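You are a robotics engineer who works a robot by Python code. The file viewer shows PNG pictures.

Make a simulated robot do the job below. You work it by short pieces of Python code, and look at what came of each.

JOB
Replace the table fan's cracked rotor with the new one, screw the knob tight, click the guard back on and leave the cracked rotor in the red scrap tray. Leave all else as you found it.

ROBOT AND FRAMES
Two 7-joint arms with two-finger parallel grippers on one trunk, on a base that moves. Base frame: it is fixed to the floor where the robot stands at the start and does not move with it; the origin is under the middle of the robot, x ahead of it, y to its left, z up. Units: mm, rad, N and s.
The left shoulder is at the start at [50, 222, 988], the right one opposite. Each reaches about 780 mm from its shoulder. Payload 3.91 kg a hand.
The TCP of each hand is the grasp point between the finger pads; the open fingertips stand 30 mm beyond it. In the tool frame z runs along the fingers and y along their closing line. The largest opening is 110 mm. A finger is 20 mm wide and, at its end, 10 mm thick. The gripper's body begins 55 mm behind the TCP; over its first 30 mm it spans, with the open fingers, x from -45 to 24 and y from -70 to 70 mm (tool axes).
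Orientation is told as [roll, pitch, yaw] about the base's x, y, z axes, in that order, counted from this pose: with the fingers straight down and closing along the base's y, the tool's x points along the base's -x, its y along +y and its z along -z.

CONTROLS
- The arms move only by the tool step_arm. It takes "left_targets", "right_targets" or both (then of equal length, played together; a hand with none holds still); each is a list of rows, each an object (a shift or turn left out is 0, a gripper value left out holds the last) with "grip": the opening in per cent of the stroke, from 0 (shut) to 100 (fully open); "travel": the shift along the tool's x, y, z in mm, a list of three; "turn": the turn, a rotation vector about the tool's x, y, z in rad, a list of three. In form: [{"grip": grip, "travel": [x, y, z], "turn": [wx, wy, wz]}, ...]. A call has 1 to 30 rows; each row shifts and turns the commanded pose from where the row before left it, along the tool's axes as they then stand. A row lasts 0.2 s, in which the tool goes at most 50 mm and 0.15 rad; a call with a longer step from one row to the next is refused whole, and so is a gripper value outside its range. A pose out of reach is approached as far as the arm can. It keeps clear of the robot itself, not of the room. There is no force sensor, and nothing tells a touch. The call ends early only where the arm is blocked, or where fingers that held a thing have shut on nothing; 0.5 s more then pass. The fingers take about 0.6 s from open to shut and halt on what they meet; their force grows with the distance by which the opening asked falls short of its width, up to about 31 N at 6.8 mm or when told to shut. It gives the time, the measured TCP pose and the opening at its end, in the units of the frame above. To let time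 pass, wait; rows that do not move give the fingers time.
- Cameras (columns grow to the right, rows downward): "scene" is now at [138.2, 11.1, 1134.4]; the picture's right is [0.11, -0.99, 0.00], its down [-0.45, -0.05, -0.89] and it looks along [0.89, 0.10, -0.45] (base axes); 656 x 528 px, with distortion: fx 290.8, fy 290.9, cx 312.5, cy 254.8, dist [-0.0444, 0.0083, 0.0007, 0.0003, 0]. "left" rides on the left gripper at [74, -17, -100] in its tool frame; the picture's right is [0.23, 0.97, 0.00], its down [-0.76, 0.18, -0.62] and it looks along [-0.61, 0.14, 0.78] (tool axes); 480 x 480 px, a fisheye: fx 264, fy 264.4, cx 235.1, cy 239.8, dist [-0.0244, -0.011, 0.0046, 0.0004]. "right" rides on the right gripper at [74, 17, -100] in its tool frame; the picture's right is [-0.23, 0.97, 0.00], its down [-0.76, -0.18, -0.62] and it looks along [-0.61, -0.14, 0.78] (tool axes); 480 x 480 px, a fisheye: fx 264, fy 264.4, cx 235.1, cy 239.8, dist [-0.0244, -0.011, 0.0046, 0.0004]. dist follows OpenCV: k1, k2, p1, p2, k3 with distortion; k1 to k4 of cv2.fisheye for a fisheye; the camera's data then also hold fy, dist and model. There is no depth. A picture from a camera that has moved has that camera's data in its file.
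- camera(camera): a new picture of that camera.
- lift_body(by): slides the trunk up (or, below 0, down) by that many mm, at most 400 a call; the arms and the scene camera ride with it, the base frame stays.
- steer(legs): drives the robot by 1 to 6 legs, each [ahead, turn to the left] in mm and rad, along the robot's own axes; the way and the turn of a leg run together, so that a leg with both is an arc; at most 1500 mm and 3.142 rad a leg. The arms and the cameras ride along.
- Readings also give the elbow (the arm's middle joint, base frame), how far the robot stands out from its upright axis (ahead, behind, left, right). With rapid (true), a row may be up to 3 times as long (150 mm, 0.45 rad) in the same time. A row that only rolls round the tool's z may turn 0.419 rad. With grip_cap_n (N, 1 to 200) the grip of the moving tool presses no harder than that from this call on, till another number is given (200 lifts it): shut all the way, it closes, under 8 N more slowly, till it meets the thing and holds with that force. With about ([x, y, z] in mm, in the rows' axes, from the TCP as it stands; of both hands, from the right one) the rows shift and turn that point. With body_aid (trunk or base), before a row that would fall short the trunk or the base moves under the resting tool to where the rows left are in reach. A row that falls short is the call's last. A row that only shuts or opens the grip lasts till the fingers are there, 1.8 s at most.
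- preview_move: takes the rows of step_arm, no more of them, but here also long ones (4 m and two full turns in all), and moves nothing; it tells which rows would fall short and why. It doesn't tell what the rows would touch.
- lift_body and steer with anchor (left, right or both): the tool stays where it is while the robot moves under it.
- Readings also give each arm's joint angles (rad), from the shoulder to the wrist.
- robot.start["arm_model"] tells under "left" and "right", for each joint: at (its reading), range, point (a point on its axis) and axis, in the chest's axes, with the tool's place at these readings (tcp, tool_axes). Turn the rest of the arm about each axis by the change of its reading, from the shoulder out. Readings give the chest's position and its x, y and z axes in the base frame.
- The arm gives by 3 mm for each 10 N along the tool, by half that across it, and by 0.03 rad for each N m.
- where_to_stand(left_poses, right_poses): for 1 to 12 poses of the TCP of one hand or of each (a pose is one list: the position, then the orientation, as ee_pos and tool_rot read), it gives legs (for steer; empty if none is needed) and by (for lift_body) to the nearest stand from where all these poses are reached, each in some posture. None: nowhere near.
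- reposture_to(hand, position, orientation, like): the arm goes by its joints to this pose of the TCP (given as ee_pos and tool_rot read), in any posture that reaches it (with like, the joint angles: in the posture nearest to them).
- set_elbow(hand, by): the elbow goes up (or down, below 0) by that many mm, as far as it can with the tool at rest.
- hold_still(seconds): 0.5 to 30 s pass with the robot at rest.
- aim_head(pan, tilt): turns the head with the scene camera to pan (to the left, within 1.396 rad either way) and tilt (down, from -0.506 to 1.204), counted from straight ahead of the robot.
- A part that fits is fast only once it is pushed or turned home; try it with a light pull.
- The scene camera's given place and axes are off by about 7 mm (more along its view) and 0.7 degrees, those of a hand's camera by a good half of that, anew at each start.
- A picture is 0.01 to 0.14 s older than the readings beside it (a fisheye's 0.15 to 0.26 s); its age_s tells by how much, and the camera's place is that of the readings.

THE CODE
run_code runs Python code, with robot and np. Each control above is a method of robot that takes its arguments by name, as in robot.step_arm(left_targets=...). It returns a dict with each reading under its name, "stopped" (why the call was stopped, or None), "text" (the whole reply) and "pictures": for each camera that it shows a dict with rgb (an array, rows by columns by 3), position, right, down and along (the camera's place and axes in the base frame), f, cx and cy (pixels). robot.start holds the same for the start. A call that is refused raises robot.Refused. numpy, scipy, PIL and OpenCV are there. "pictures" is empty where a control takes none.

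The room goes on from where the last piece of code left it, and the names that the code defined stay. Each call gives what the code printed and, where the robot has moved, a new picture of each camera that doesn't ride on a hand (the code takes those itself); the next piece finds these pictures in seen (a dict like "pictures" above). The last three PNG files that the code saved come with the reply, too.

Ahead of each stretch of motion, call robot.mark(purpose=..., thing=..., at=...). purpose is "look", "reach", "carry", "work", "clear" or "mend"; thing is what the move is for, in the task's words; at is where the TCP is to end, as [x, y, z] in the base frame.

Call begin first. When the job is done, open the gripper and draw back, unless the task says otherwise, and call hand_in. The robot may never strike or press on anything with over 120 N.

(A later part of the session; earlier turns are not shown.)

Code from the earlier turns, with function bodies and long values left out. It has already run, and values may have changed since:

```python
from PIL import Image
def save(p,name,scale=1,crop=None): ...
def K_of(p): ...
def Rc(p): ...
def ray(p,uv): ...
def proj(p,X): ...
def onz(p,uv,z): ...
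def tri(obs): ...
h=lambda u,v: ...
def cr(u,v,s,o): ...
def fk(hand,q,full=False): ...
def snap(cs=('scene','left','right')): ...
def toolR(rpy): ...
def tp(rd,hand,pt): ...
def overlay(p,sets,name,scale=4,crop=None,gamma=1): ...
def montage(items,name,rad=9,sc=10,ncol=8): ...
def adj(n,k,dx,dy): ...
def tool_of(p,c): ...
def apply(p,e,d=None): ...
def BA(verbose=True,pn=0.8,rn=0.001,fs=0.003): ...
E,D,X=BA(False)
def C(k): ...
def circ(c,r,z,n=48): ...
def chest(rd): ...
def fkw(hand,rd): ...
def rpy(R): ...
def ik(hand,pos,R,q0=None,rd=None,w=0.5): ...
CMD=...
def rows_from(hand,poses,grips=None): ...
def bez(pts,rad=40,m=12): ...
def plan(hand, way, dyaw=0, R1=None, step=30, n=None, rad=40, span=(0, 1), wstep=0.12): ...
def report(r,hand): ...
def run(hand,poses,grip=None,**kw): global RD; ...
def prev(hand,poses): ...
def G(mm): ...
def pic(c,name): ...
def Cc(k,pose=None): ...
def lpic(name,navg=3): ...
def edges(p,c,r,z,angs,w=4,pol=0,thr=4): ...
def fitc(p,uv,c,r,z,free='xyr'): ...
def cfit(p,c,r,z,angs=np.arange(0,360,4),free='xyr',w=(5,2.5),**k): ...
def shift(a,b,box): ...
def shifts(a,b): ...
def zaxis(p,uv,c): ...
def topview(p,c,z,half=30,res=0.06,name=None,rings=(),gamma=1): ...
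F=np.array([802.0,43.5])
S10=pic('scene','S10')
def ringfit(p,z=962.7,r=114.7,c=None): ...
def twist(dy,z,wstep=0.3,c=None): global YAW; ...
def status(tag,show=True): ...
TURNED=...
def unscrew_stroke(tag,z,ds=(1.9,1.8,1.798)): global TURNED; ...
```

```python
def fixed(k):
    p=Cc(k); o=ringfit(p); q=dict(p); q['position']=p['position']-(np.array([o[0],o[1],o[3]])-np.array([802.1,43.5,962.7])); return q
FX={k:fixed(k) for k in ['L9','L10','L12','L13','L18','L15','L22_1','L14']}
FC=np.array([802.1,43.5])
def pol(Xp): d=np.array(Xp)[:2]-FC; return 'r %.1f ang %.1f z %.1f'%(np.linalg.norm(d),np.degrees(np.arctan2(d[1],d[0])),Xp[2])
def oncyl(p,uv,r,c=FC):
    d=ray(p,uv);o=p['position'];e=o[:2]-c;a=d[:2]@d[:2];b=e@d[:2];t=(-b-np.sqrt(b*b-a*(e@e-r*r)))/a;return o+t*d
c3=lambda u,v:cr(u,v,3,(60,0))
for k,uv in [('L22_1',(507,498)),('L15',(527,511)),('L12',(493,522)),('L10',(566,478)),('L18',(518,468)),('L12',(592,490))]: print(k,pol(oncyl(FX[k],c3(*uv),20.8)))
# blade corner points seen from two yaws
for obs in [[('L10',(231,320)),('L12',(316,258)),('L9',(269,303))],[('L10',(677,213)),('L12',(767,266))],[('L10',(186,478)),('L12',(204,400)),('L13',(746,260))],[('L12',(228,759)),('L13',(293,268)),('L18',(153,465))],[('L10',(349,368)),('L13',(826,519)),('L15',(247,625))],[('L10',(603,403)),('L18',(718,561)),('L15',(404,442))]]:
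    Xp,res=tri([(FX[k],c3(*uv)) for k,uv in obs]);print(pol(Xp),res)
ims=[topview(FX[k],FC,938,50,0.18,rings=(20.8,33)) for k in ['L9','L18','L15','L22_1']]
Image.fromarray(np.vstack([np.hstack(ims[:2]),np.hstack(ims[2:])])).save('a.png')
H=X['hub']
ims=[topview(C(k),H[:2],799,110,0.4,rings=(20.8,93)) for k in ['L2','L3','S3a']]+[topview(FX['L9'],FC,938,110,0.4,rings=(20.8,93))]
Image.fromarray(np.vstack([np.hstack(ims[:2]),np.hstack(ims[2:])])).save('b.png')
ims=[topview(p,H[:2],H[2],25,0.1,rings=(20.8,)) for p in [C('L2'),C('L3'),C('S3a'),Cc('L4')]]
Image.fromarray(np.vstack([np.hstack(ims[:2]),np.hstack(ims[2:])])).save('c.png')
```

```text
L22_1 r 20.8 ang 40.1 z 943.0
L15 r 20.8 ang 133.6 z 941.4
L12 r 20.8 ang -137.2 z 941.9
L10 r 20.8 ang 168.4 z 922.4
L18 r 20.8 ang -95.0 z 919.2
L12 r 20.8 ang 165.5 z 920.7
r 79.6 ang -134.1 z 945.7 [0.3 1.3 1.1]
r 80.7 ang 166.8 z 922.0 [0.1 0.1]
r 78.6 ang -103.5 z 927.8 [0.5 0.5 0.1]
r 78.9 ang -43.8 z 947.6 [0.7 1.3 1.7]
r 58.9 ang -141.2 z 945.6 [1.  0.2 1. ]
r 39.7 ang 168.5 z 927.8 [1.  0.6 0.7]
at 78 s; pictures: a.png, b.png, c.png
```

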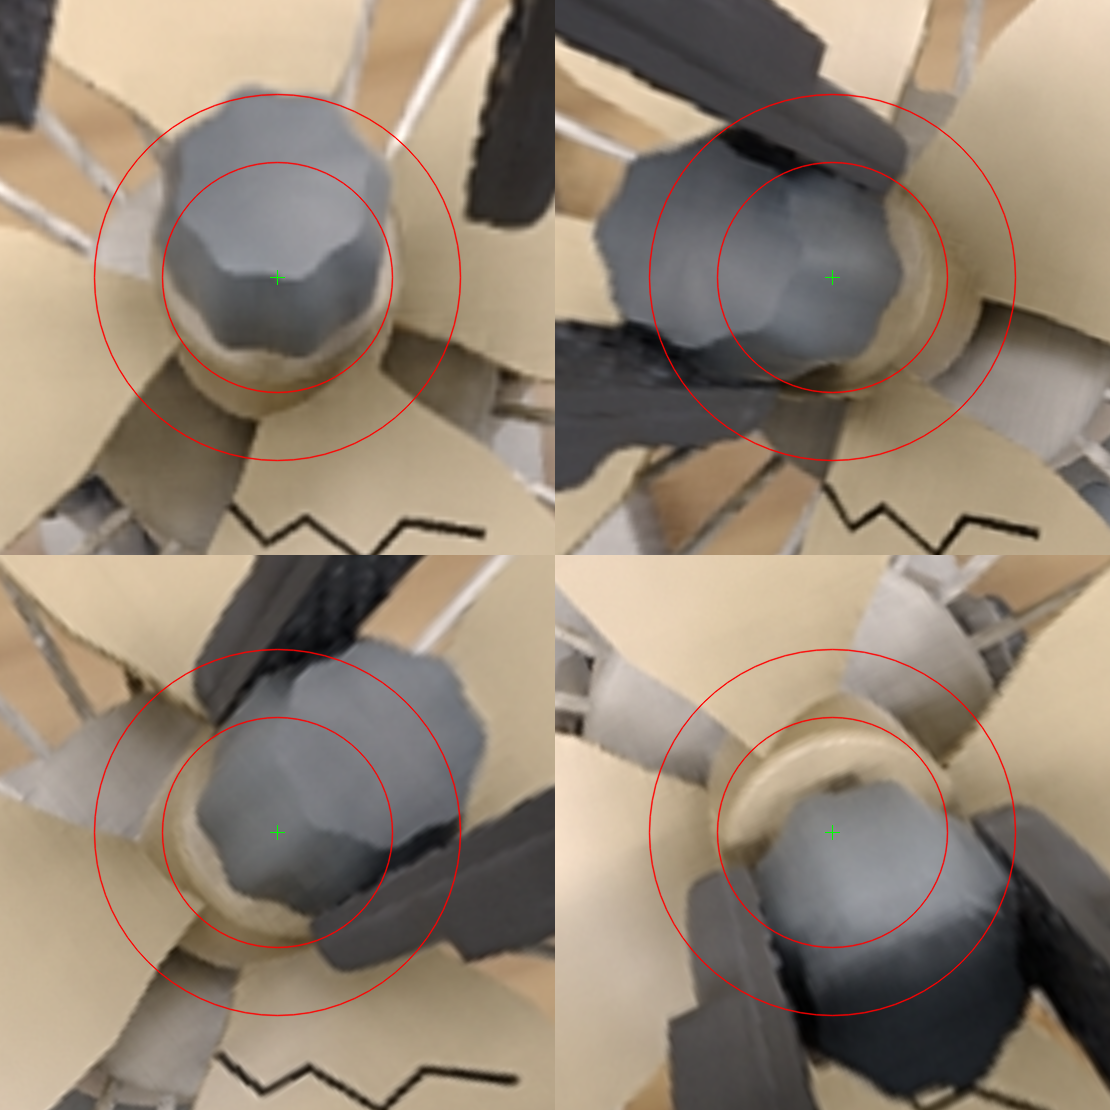

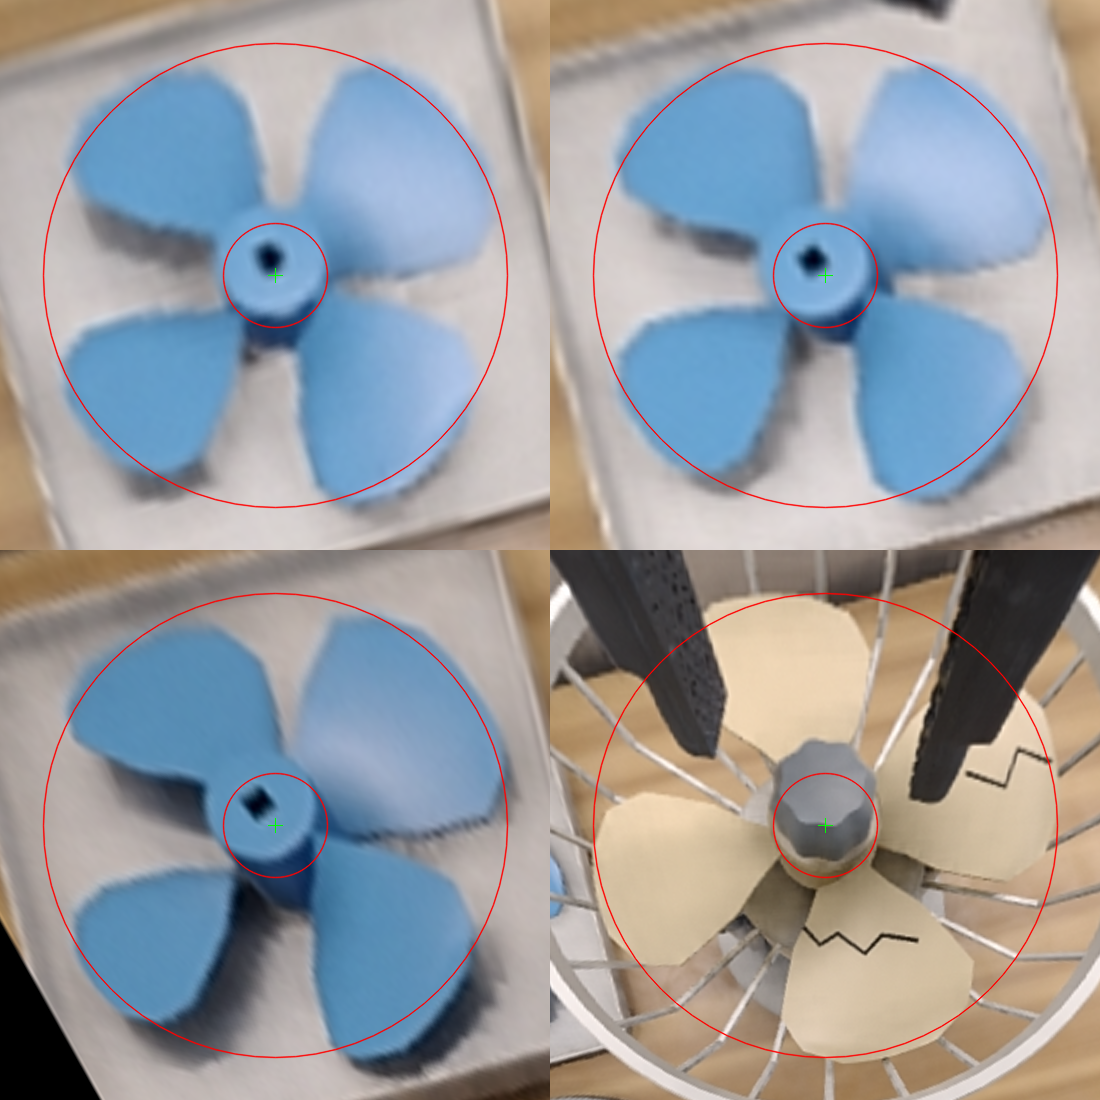

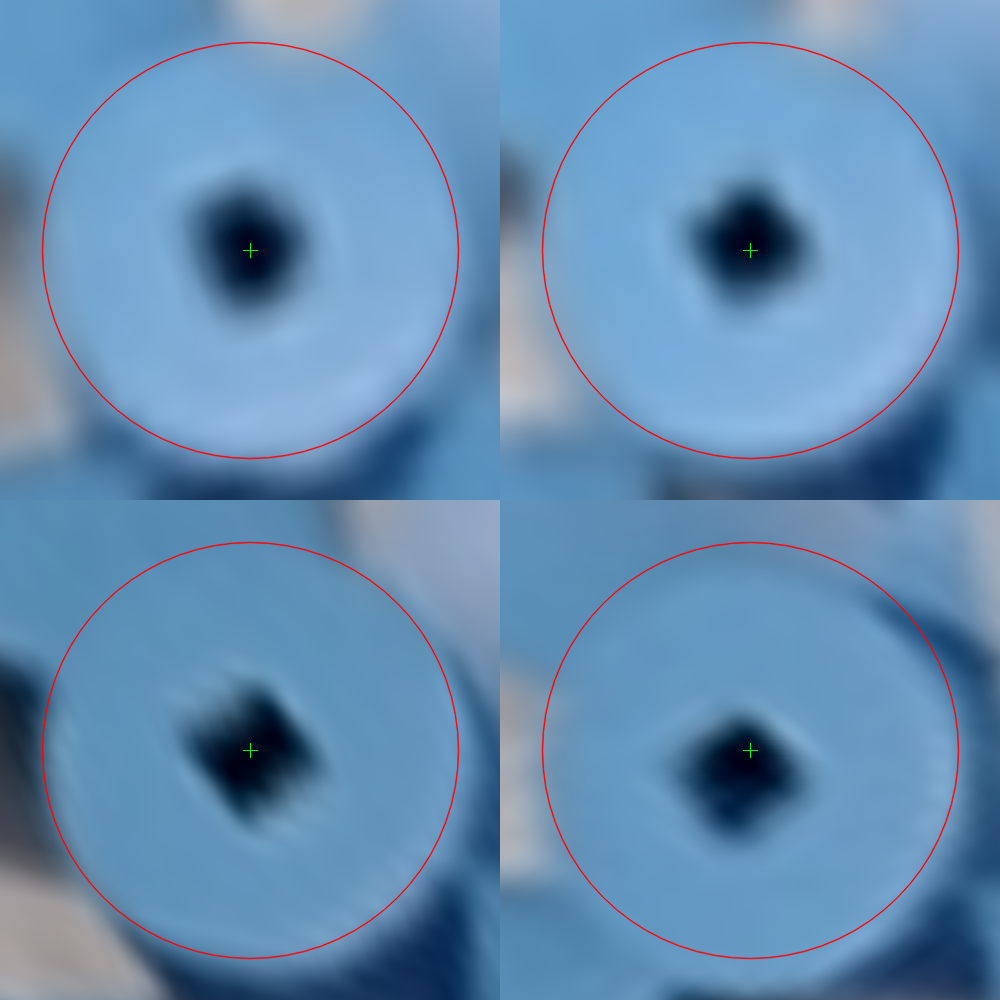

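```python
KP=np.array([562.,5.])
robot.mark(purpose='carry',thing='knob',at=[*KP,812.7])
Rk=toolR([0,0,3.25])
ps=plan('left',[[*F,1032],[*KP,1030],[*KP,822]],R1=Rk,rad=[14,100],step=34,span=(0.12,0.8))
ps=[(np.array([*F,992.]),CMD['left'][1])]+ps[1:-1]+[(np.array([*KP,z]),Rk) for z in (819,815,812.7)]
print([ (round(np.linalg.norm(p[:2]-F)),round(p[2]-32.4)) for p,_ in ps])
r=run('left',ps); YAW=3.25
L23=lpic('L23');S23=pic('scene','S23');R23=pic('right','R23')
print(fkw('left',r)[0]);shifts(S10,S23)
save(L23,'a.png',3,(60,0,420,340)); save(S23,'b.png',5,(290,150,470,410)); save(R23,'c.png',4,(250,0,480,265))
```

```text
[(0, 960), (0, 975), (6, 998), (38, 999), (71, 999), (104, 999), (138, 998), (171, 996), (202, 985), (226, 963), (239, 932), (243, 899), (243, 866), (243, 834), (243, 809), (243, 794), (243, 787), (243, 783), (243, 780)]
t 82.5 left pos [561.9, 5.1, 814.2] rot [-0.001, -0.002, -3.033] w 33.3 | cmd [562.    5.  812.7] [ 0.     0.    -3.033] 
  q [1.463, 0.602, -2.089, 1.864, -1.852, 1.052, 1.826] elb [579.0, 253.5, 1149.6] chest [163.3, 5.9, 1188.6] STOP: None
[560.508   5.887 813.445]
{'button': array([10.47,  0.58]), 'base': None, 'rim': array([ 7.53, -0.47]), 'card': array([-0.19,  0.11]), 'tray': array([-0.05,  0.01])}
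at 83 s; pictures: scene, a.png, b.png, c.png
```

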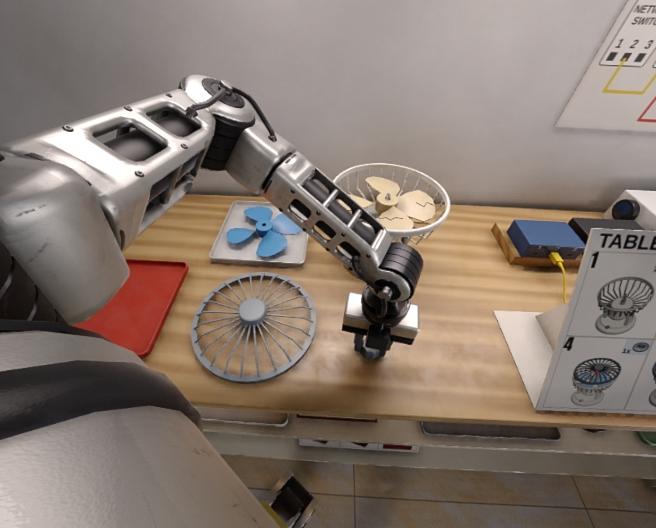

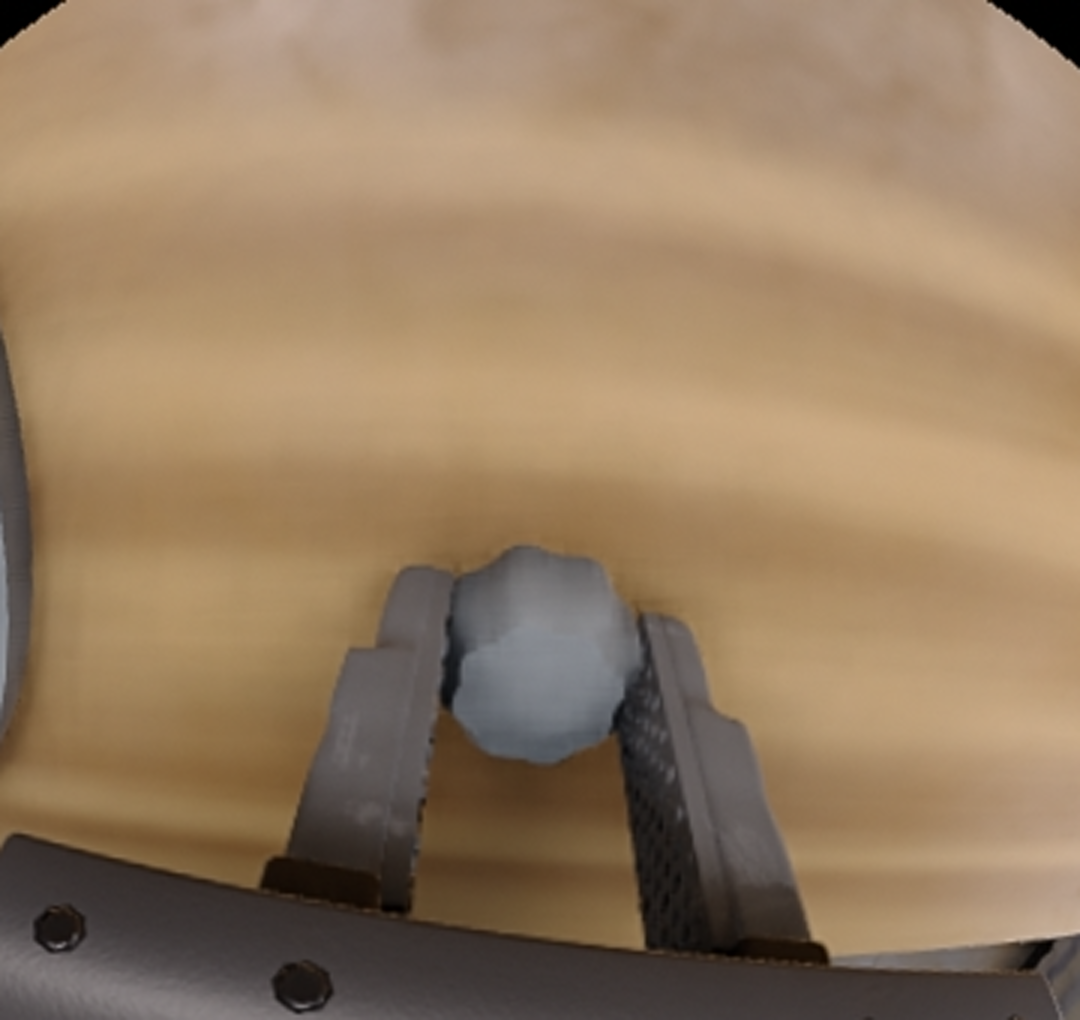

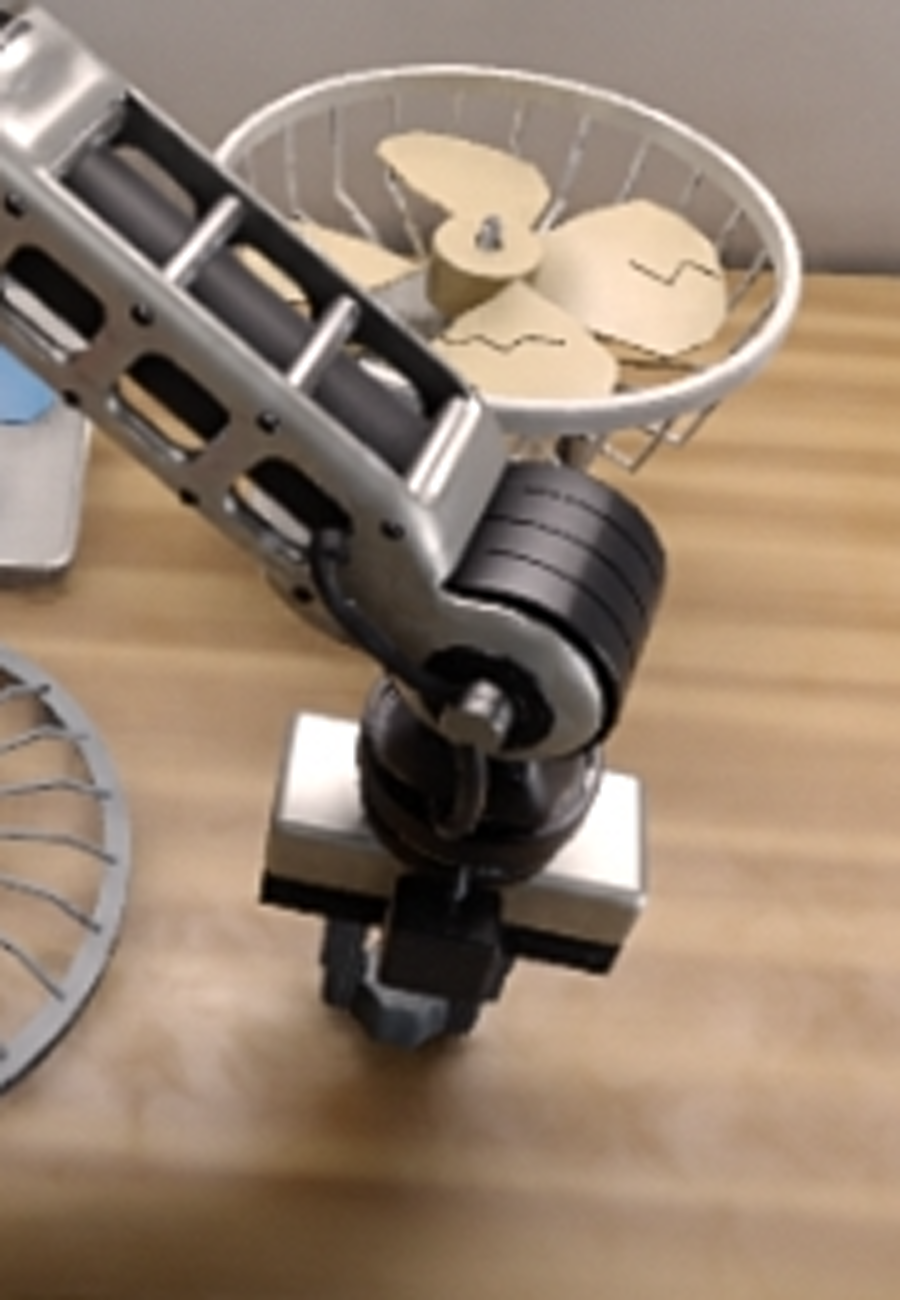

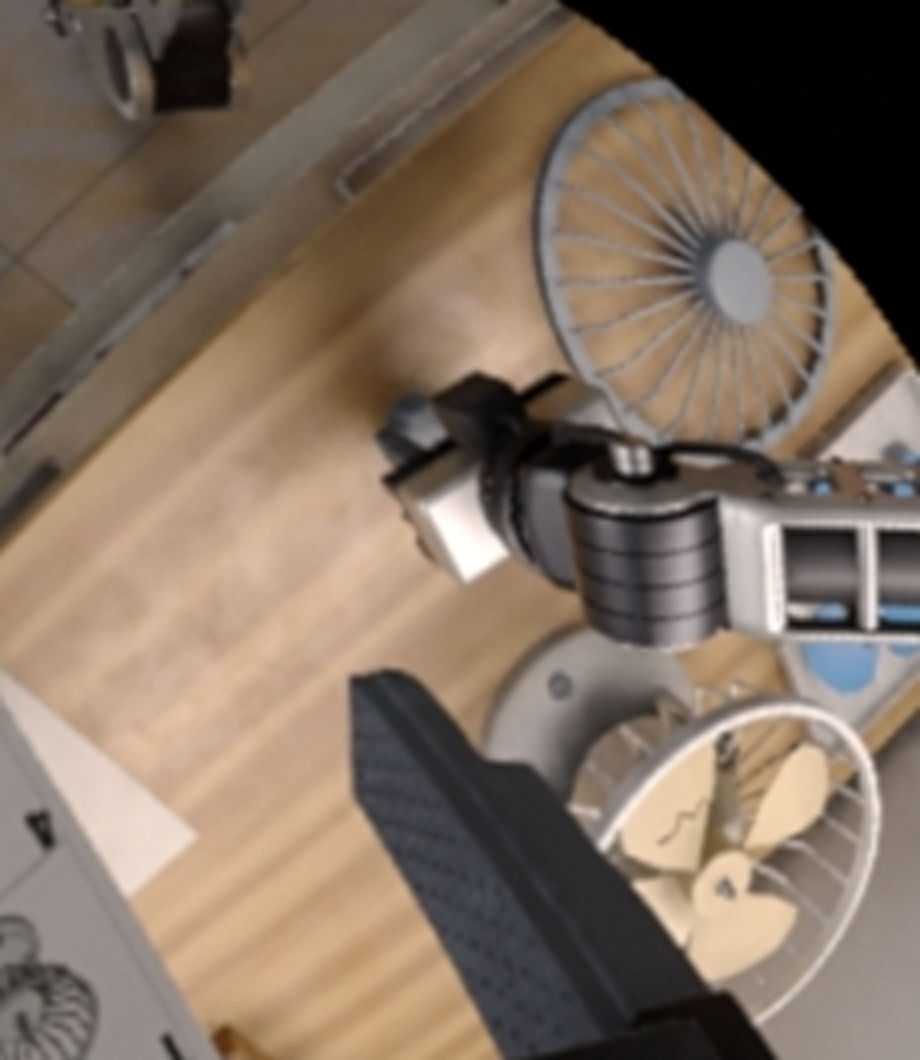

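```python
robot.mark(purpose='clear',thing='knob',at=[*KP,870])
r=run('left',[tuple(CMD['left'])],G(53))
L24=lpic('L24')
robot.mark(purpose='reach',thing='cracked rotor',at=[*F,967])
ps=plan('left',[[*KP,1022],[*F,1015],[*F,990]],R1=toolR([0,0,3.02]),rad=[100,22],step=38,span=(0.2,0.9))
print([ (round(np.linalg.norm(p[:2]-F)),round(p[2]-30)) for p,_ in ps])
r=run('left',ps); YAW=3.02
o=status('25'); L25=fixed('L25')
print(cfit(L25,FC,20,948,np.arange(0,360,4),w=(3,3),thr=2))
topview(L25,FC,948,30,name='a.png',rings=(20.8,));
```

```text
t 83.1 left pos [561.9, 5.1, 814.3] rot [-0.001, -0.002, -3.033] w 53.1 | cmd [562.    5.  812.7] [ 0.     0.    -3.033] 
  q [1.464, 0.602, -2.089, 1.864, -1.852, 1.052, 1.826] elb [579.0, 253.5, 1149.6] chest [163.3, 5.9, 1188.6] STOP: None
[(243, 789), (243, 807), (243, 836), (243, 872), (242, 908), (234, 943), (212, 971), (180, 986), (144, 989), (109, 988), (73, 987), (37, 986), (8, 982), (0, 966), (0, 960)]
t 86.5 left pos [801.9, 44.1, 990.0] rot [-0.002, 0.001, 3.016] w 53.1 | cmd [802.   43.5 990. ] [0.   0.   3.02] 
  q [1.681, 0.531, -1.843, 0.977, -1.374, 1.447, 0.653] elb [583.8, 231.8, 1215.1] chest [163.6, 6.1, 1187.9] STOP: None
25 yaw 3.02 ring [802.328  43.505 114.7   961.041   0.093 138.   ] actual z 991.66 lag -1.66
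{'button': array([-0.16,  0.3 ]), 'base': array([-0.11,  0.28]), 'rim': array([-0.12,  0.49]), 'card': array([-0.53,  0.32]), 'tray': array([-0.07,  0.3 ])}
[802.22   43.291  21.18  948.      0.184  90.   ]
at 87 s; pictures: scene, b.png, c.png, a.png
```

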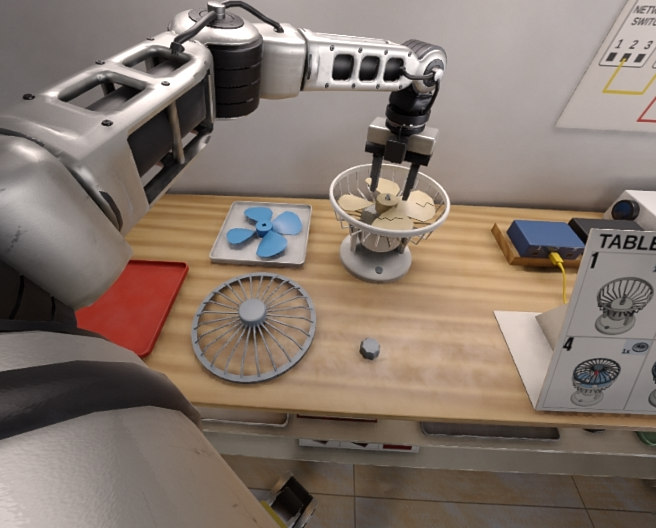

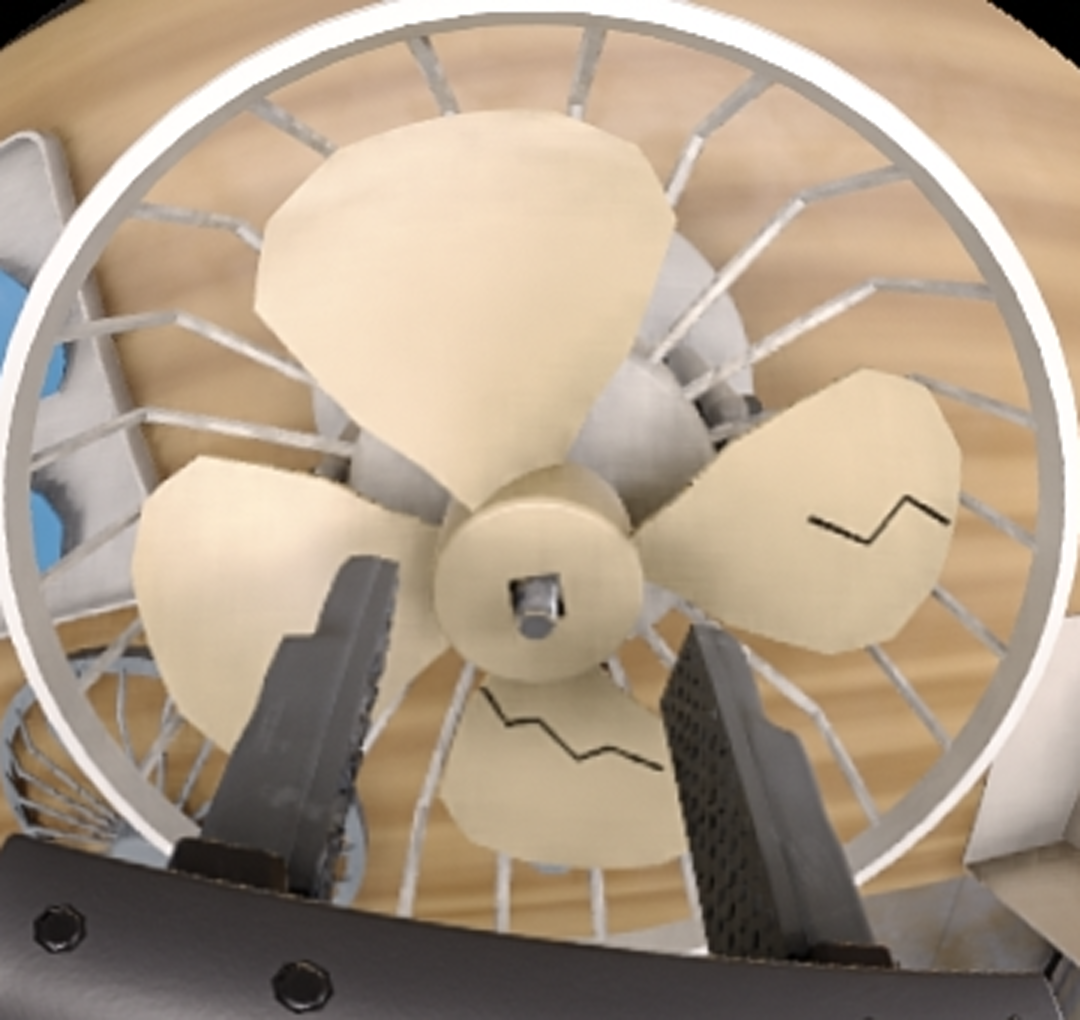

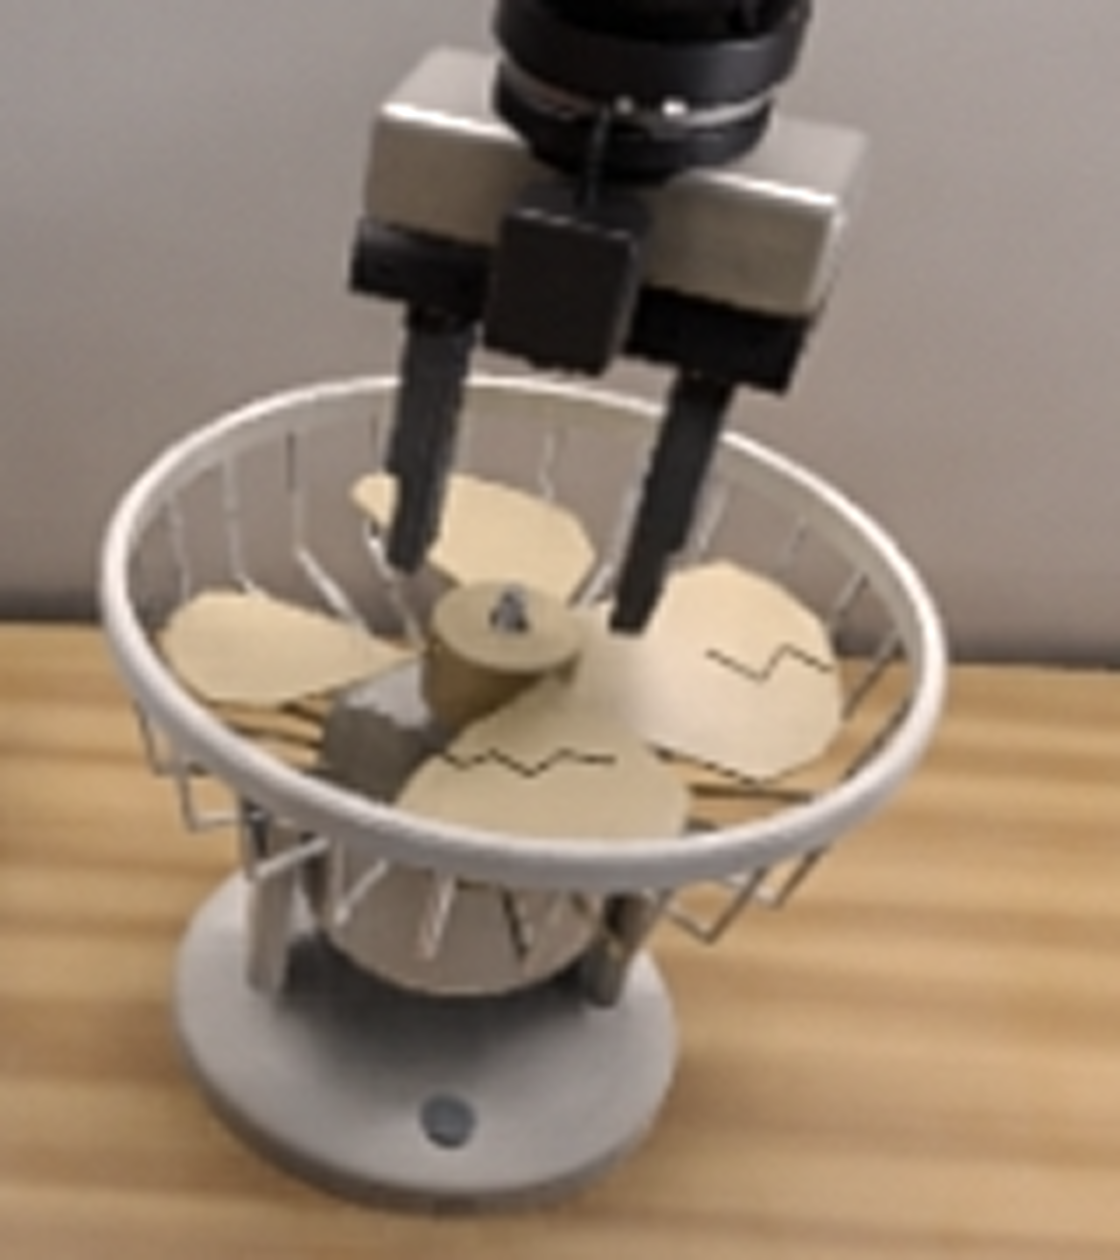

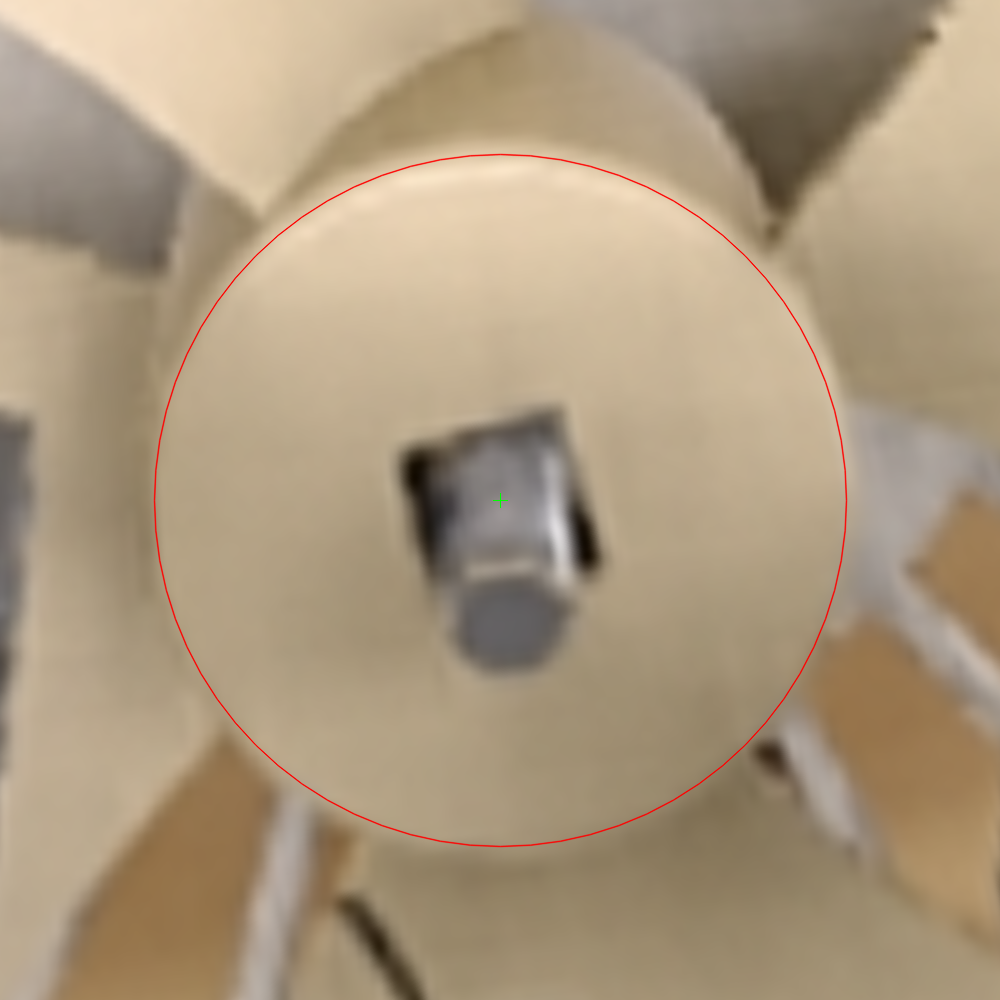

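```python
r=run('left',plan('left',[[*F,965.3]],n=4))
o=status('26',False)
if abs(o[3]-962.7)<2:
    r=run('left',[tuple(CMD['left'])],0)
o=status('27')
print(cfit(fixed('L26'),FC,21,948,np.arange(0,360,4),w=(3,3),thr=2),cfit(fixed('L27'),FC,21,948,np.arange(0,360,4),w=(3,3),thr=2))
```

```text
t 87.6 left pos [802.5, 44.4, 965.8] rot [-0.002, 0.001, 3.016] w 53.1 | cmd [802.   43.5 965.3] [0.   0.   3.02] 
  q [1.637, 0.527, -1.848, 0.972, -1.386, 1.405, 0.653] elb [586.5, 227.0, 1202.0] chest [163.6, 6.1, 1187.9] STOP: None
26 yaw 3.02 ring [802.161  43.668 114.7   958.921   0.11  113.   ] actual z 969.08 lag -3.78
{'button': array([-0.13,  0.31]), 'base': array([-0.08,  0.26]), 'rim': array([-0.08,  0.49]), 'card': array([-0.48,  0.38]), 'tray': array([-0.09,  0.26])}
27 yaw 3.02 ring [802.129  43.679 114.7   958.915   0.107 113.   ] actual z 969.08 lag -3.78
{'button': array([-0.12,  0.29]), 'base': array([-0.08,  0.28]), 'rim': array([-0.1,  0.5]), 'card': array([-0.51,  0.37]), 'tray': array([-0.09,  0.26])}
[802.268  43.545  21.553 948.      0.186  89.   ] [802.291  43.549  21.554 948.      0.191  89.   ]
at 88 s; pictures: scene, b.png, c.png
```

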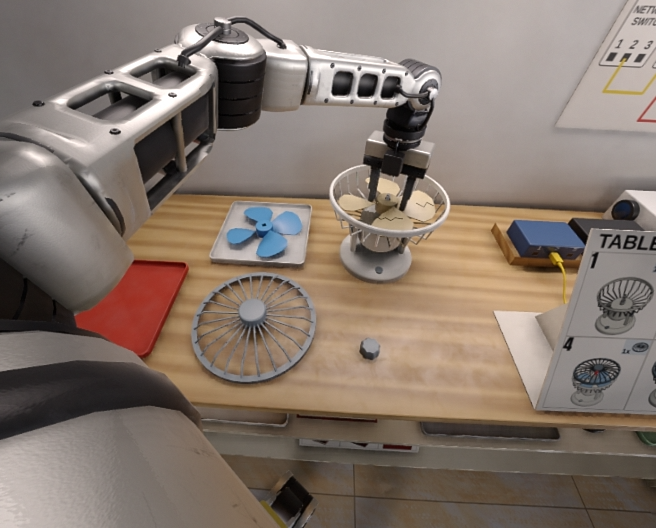

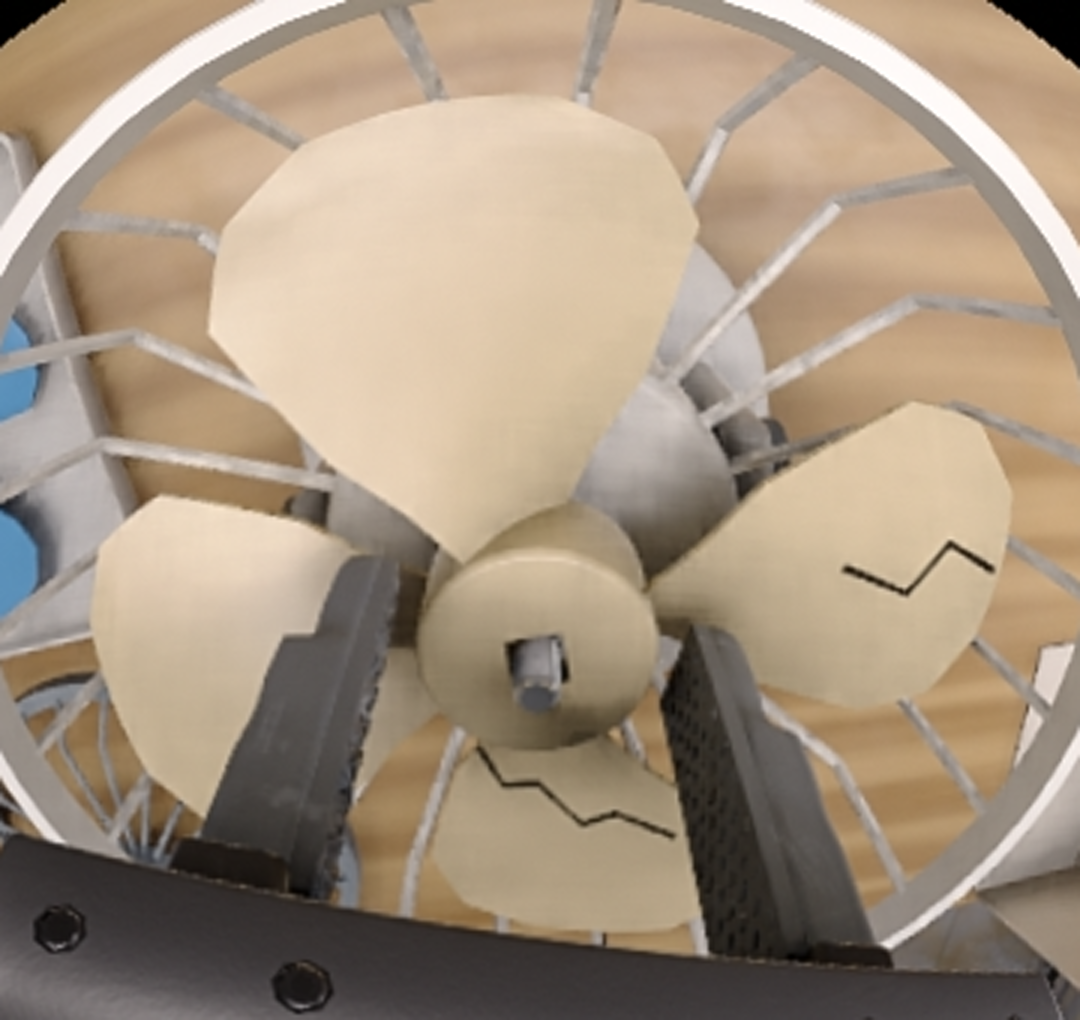

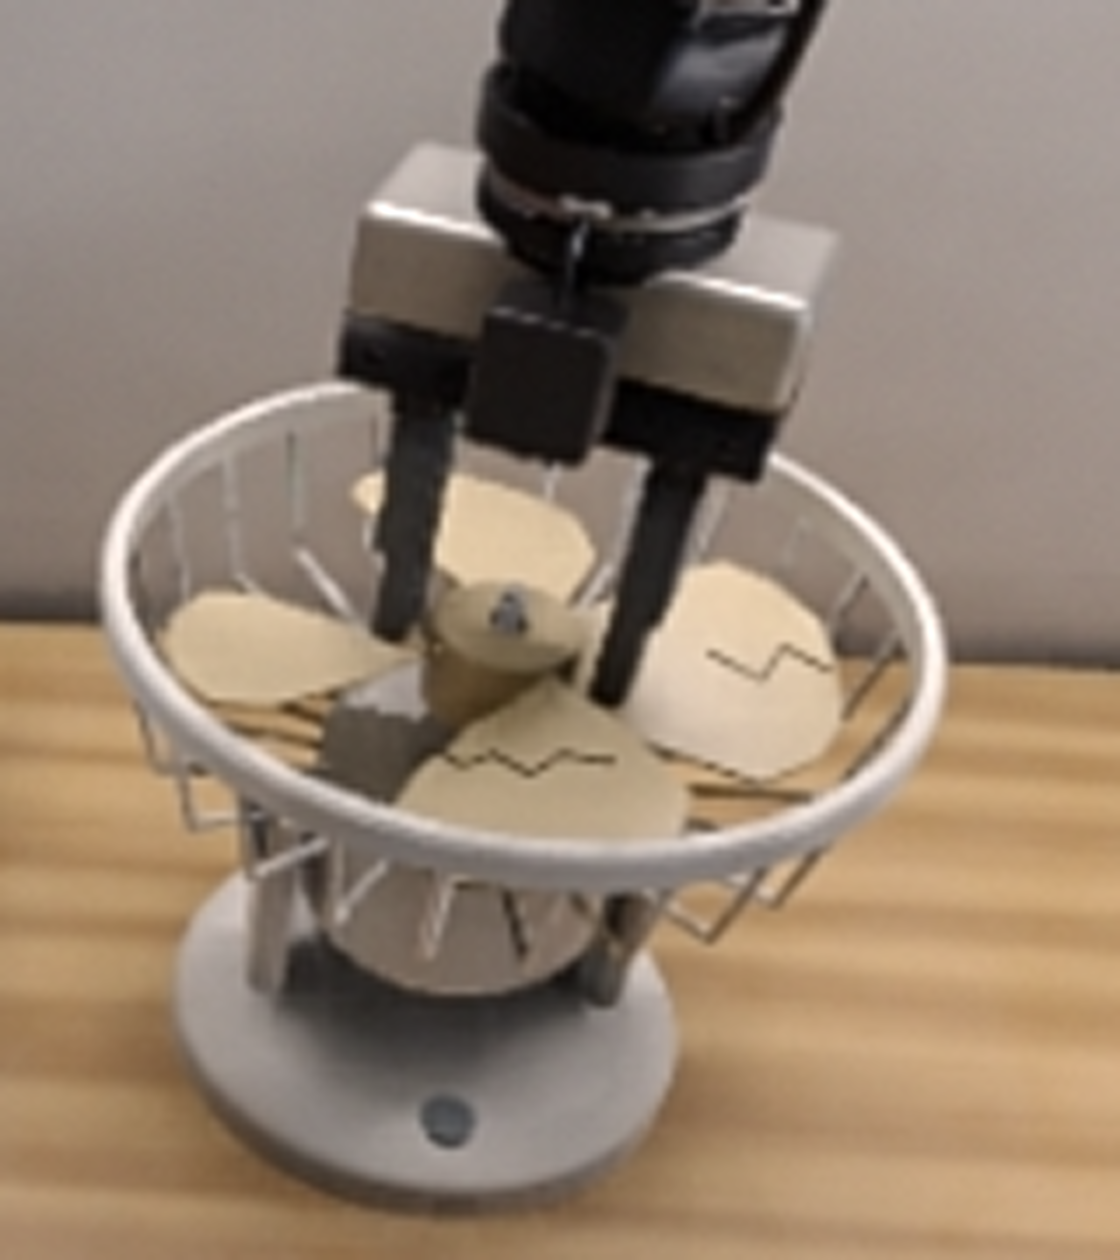

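```python
r=run('left',[tuple(CMD['left'])],0)
L28=lpic('L28');S28=pic('scene','S28'); print(cfit(L28,FC,21.18,946.3,np.arange(0,360,4),free='xyz',w=(3,3),thr=2),ringfit(L28))
robot.mark(purpose='work',thing='cracked rotor',at=[*F,1025])
if 37<r['left_grip_width']<44:
    r=run('left',plan('left',[[*F,980]],n=5))
o=status('29'); print(cfit(Cc('L29'),FC,21.18,961,np.arange(0,360,4),free='xyz',w=(3,3),thr=2))
save(L28,'a.png',3,(60,0,420,340))
```

```text
t 88.6 left pos [801.4, 44.3, 967.4] rot [0.001, 0.004, 3.016] w 42.8 | cmd [802.   43.5 965.3] [0.   0.   3.02] 
  q [1.637, 0.532, -1.847, 0.977, -1.388, 1.401, 0.653] elb [586.1, 230.6, 1201.2] chest [163.4, 6.1, 1187.9] STOP: None
[803.371  43.624  21.18  947.986   0.174  88.   ] [801.964  43.571 114.7   961.293   0.134 113.   ]
t 89.8 left pos [802.2, 43.5, 979.8] rot [-0.001, 0.006, 3.016] w 42.8 | cmd [802.   43.5 980. ] [0.   0.   3.02] 
  q [1.662, 0.539, -1.843, 0.991, -1.386, 1.424, 0.661] elb [584.6, 229.6, 1208.3] chest [164.0, 6.2, 1187.9] STOP: None
29 yaw 3.02 ring [802.114  43.371 114.7   964.916   0.124 125.   ] actual z 977.78 lag 2.22
{'button': array([-0.07,  0.27]), 'base': array([-0.08,  0.23]), 'rim': array([-0.09,  0.51]), 'card': array([-0.31,  0.46]), 'tray': array([-0.13,  0.26])}
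[803.357  43.602  21.18  962.691   0.172  87.   ]
at 90 s; pictures: scene, b.png, c.png, a.png
```

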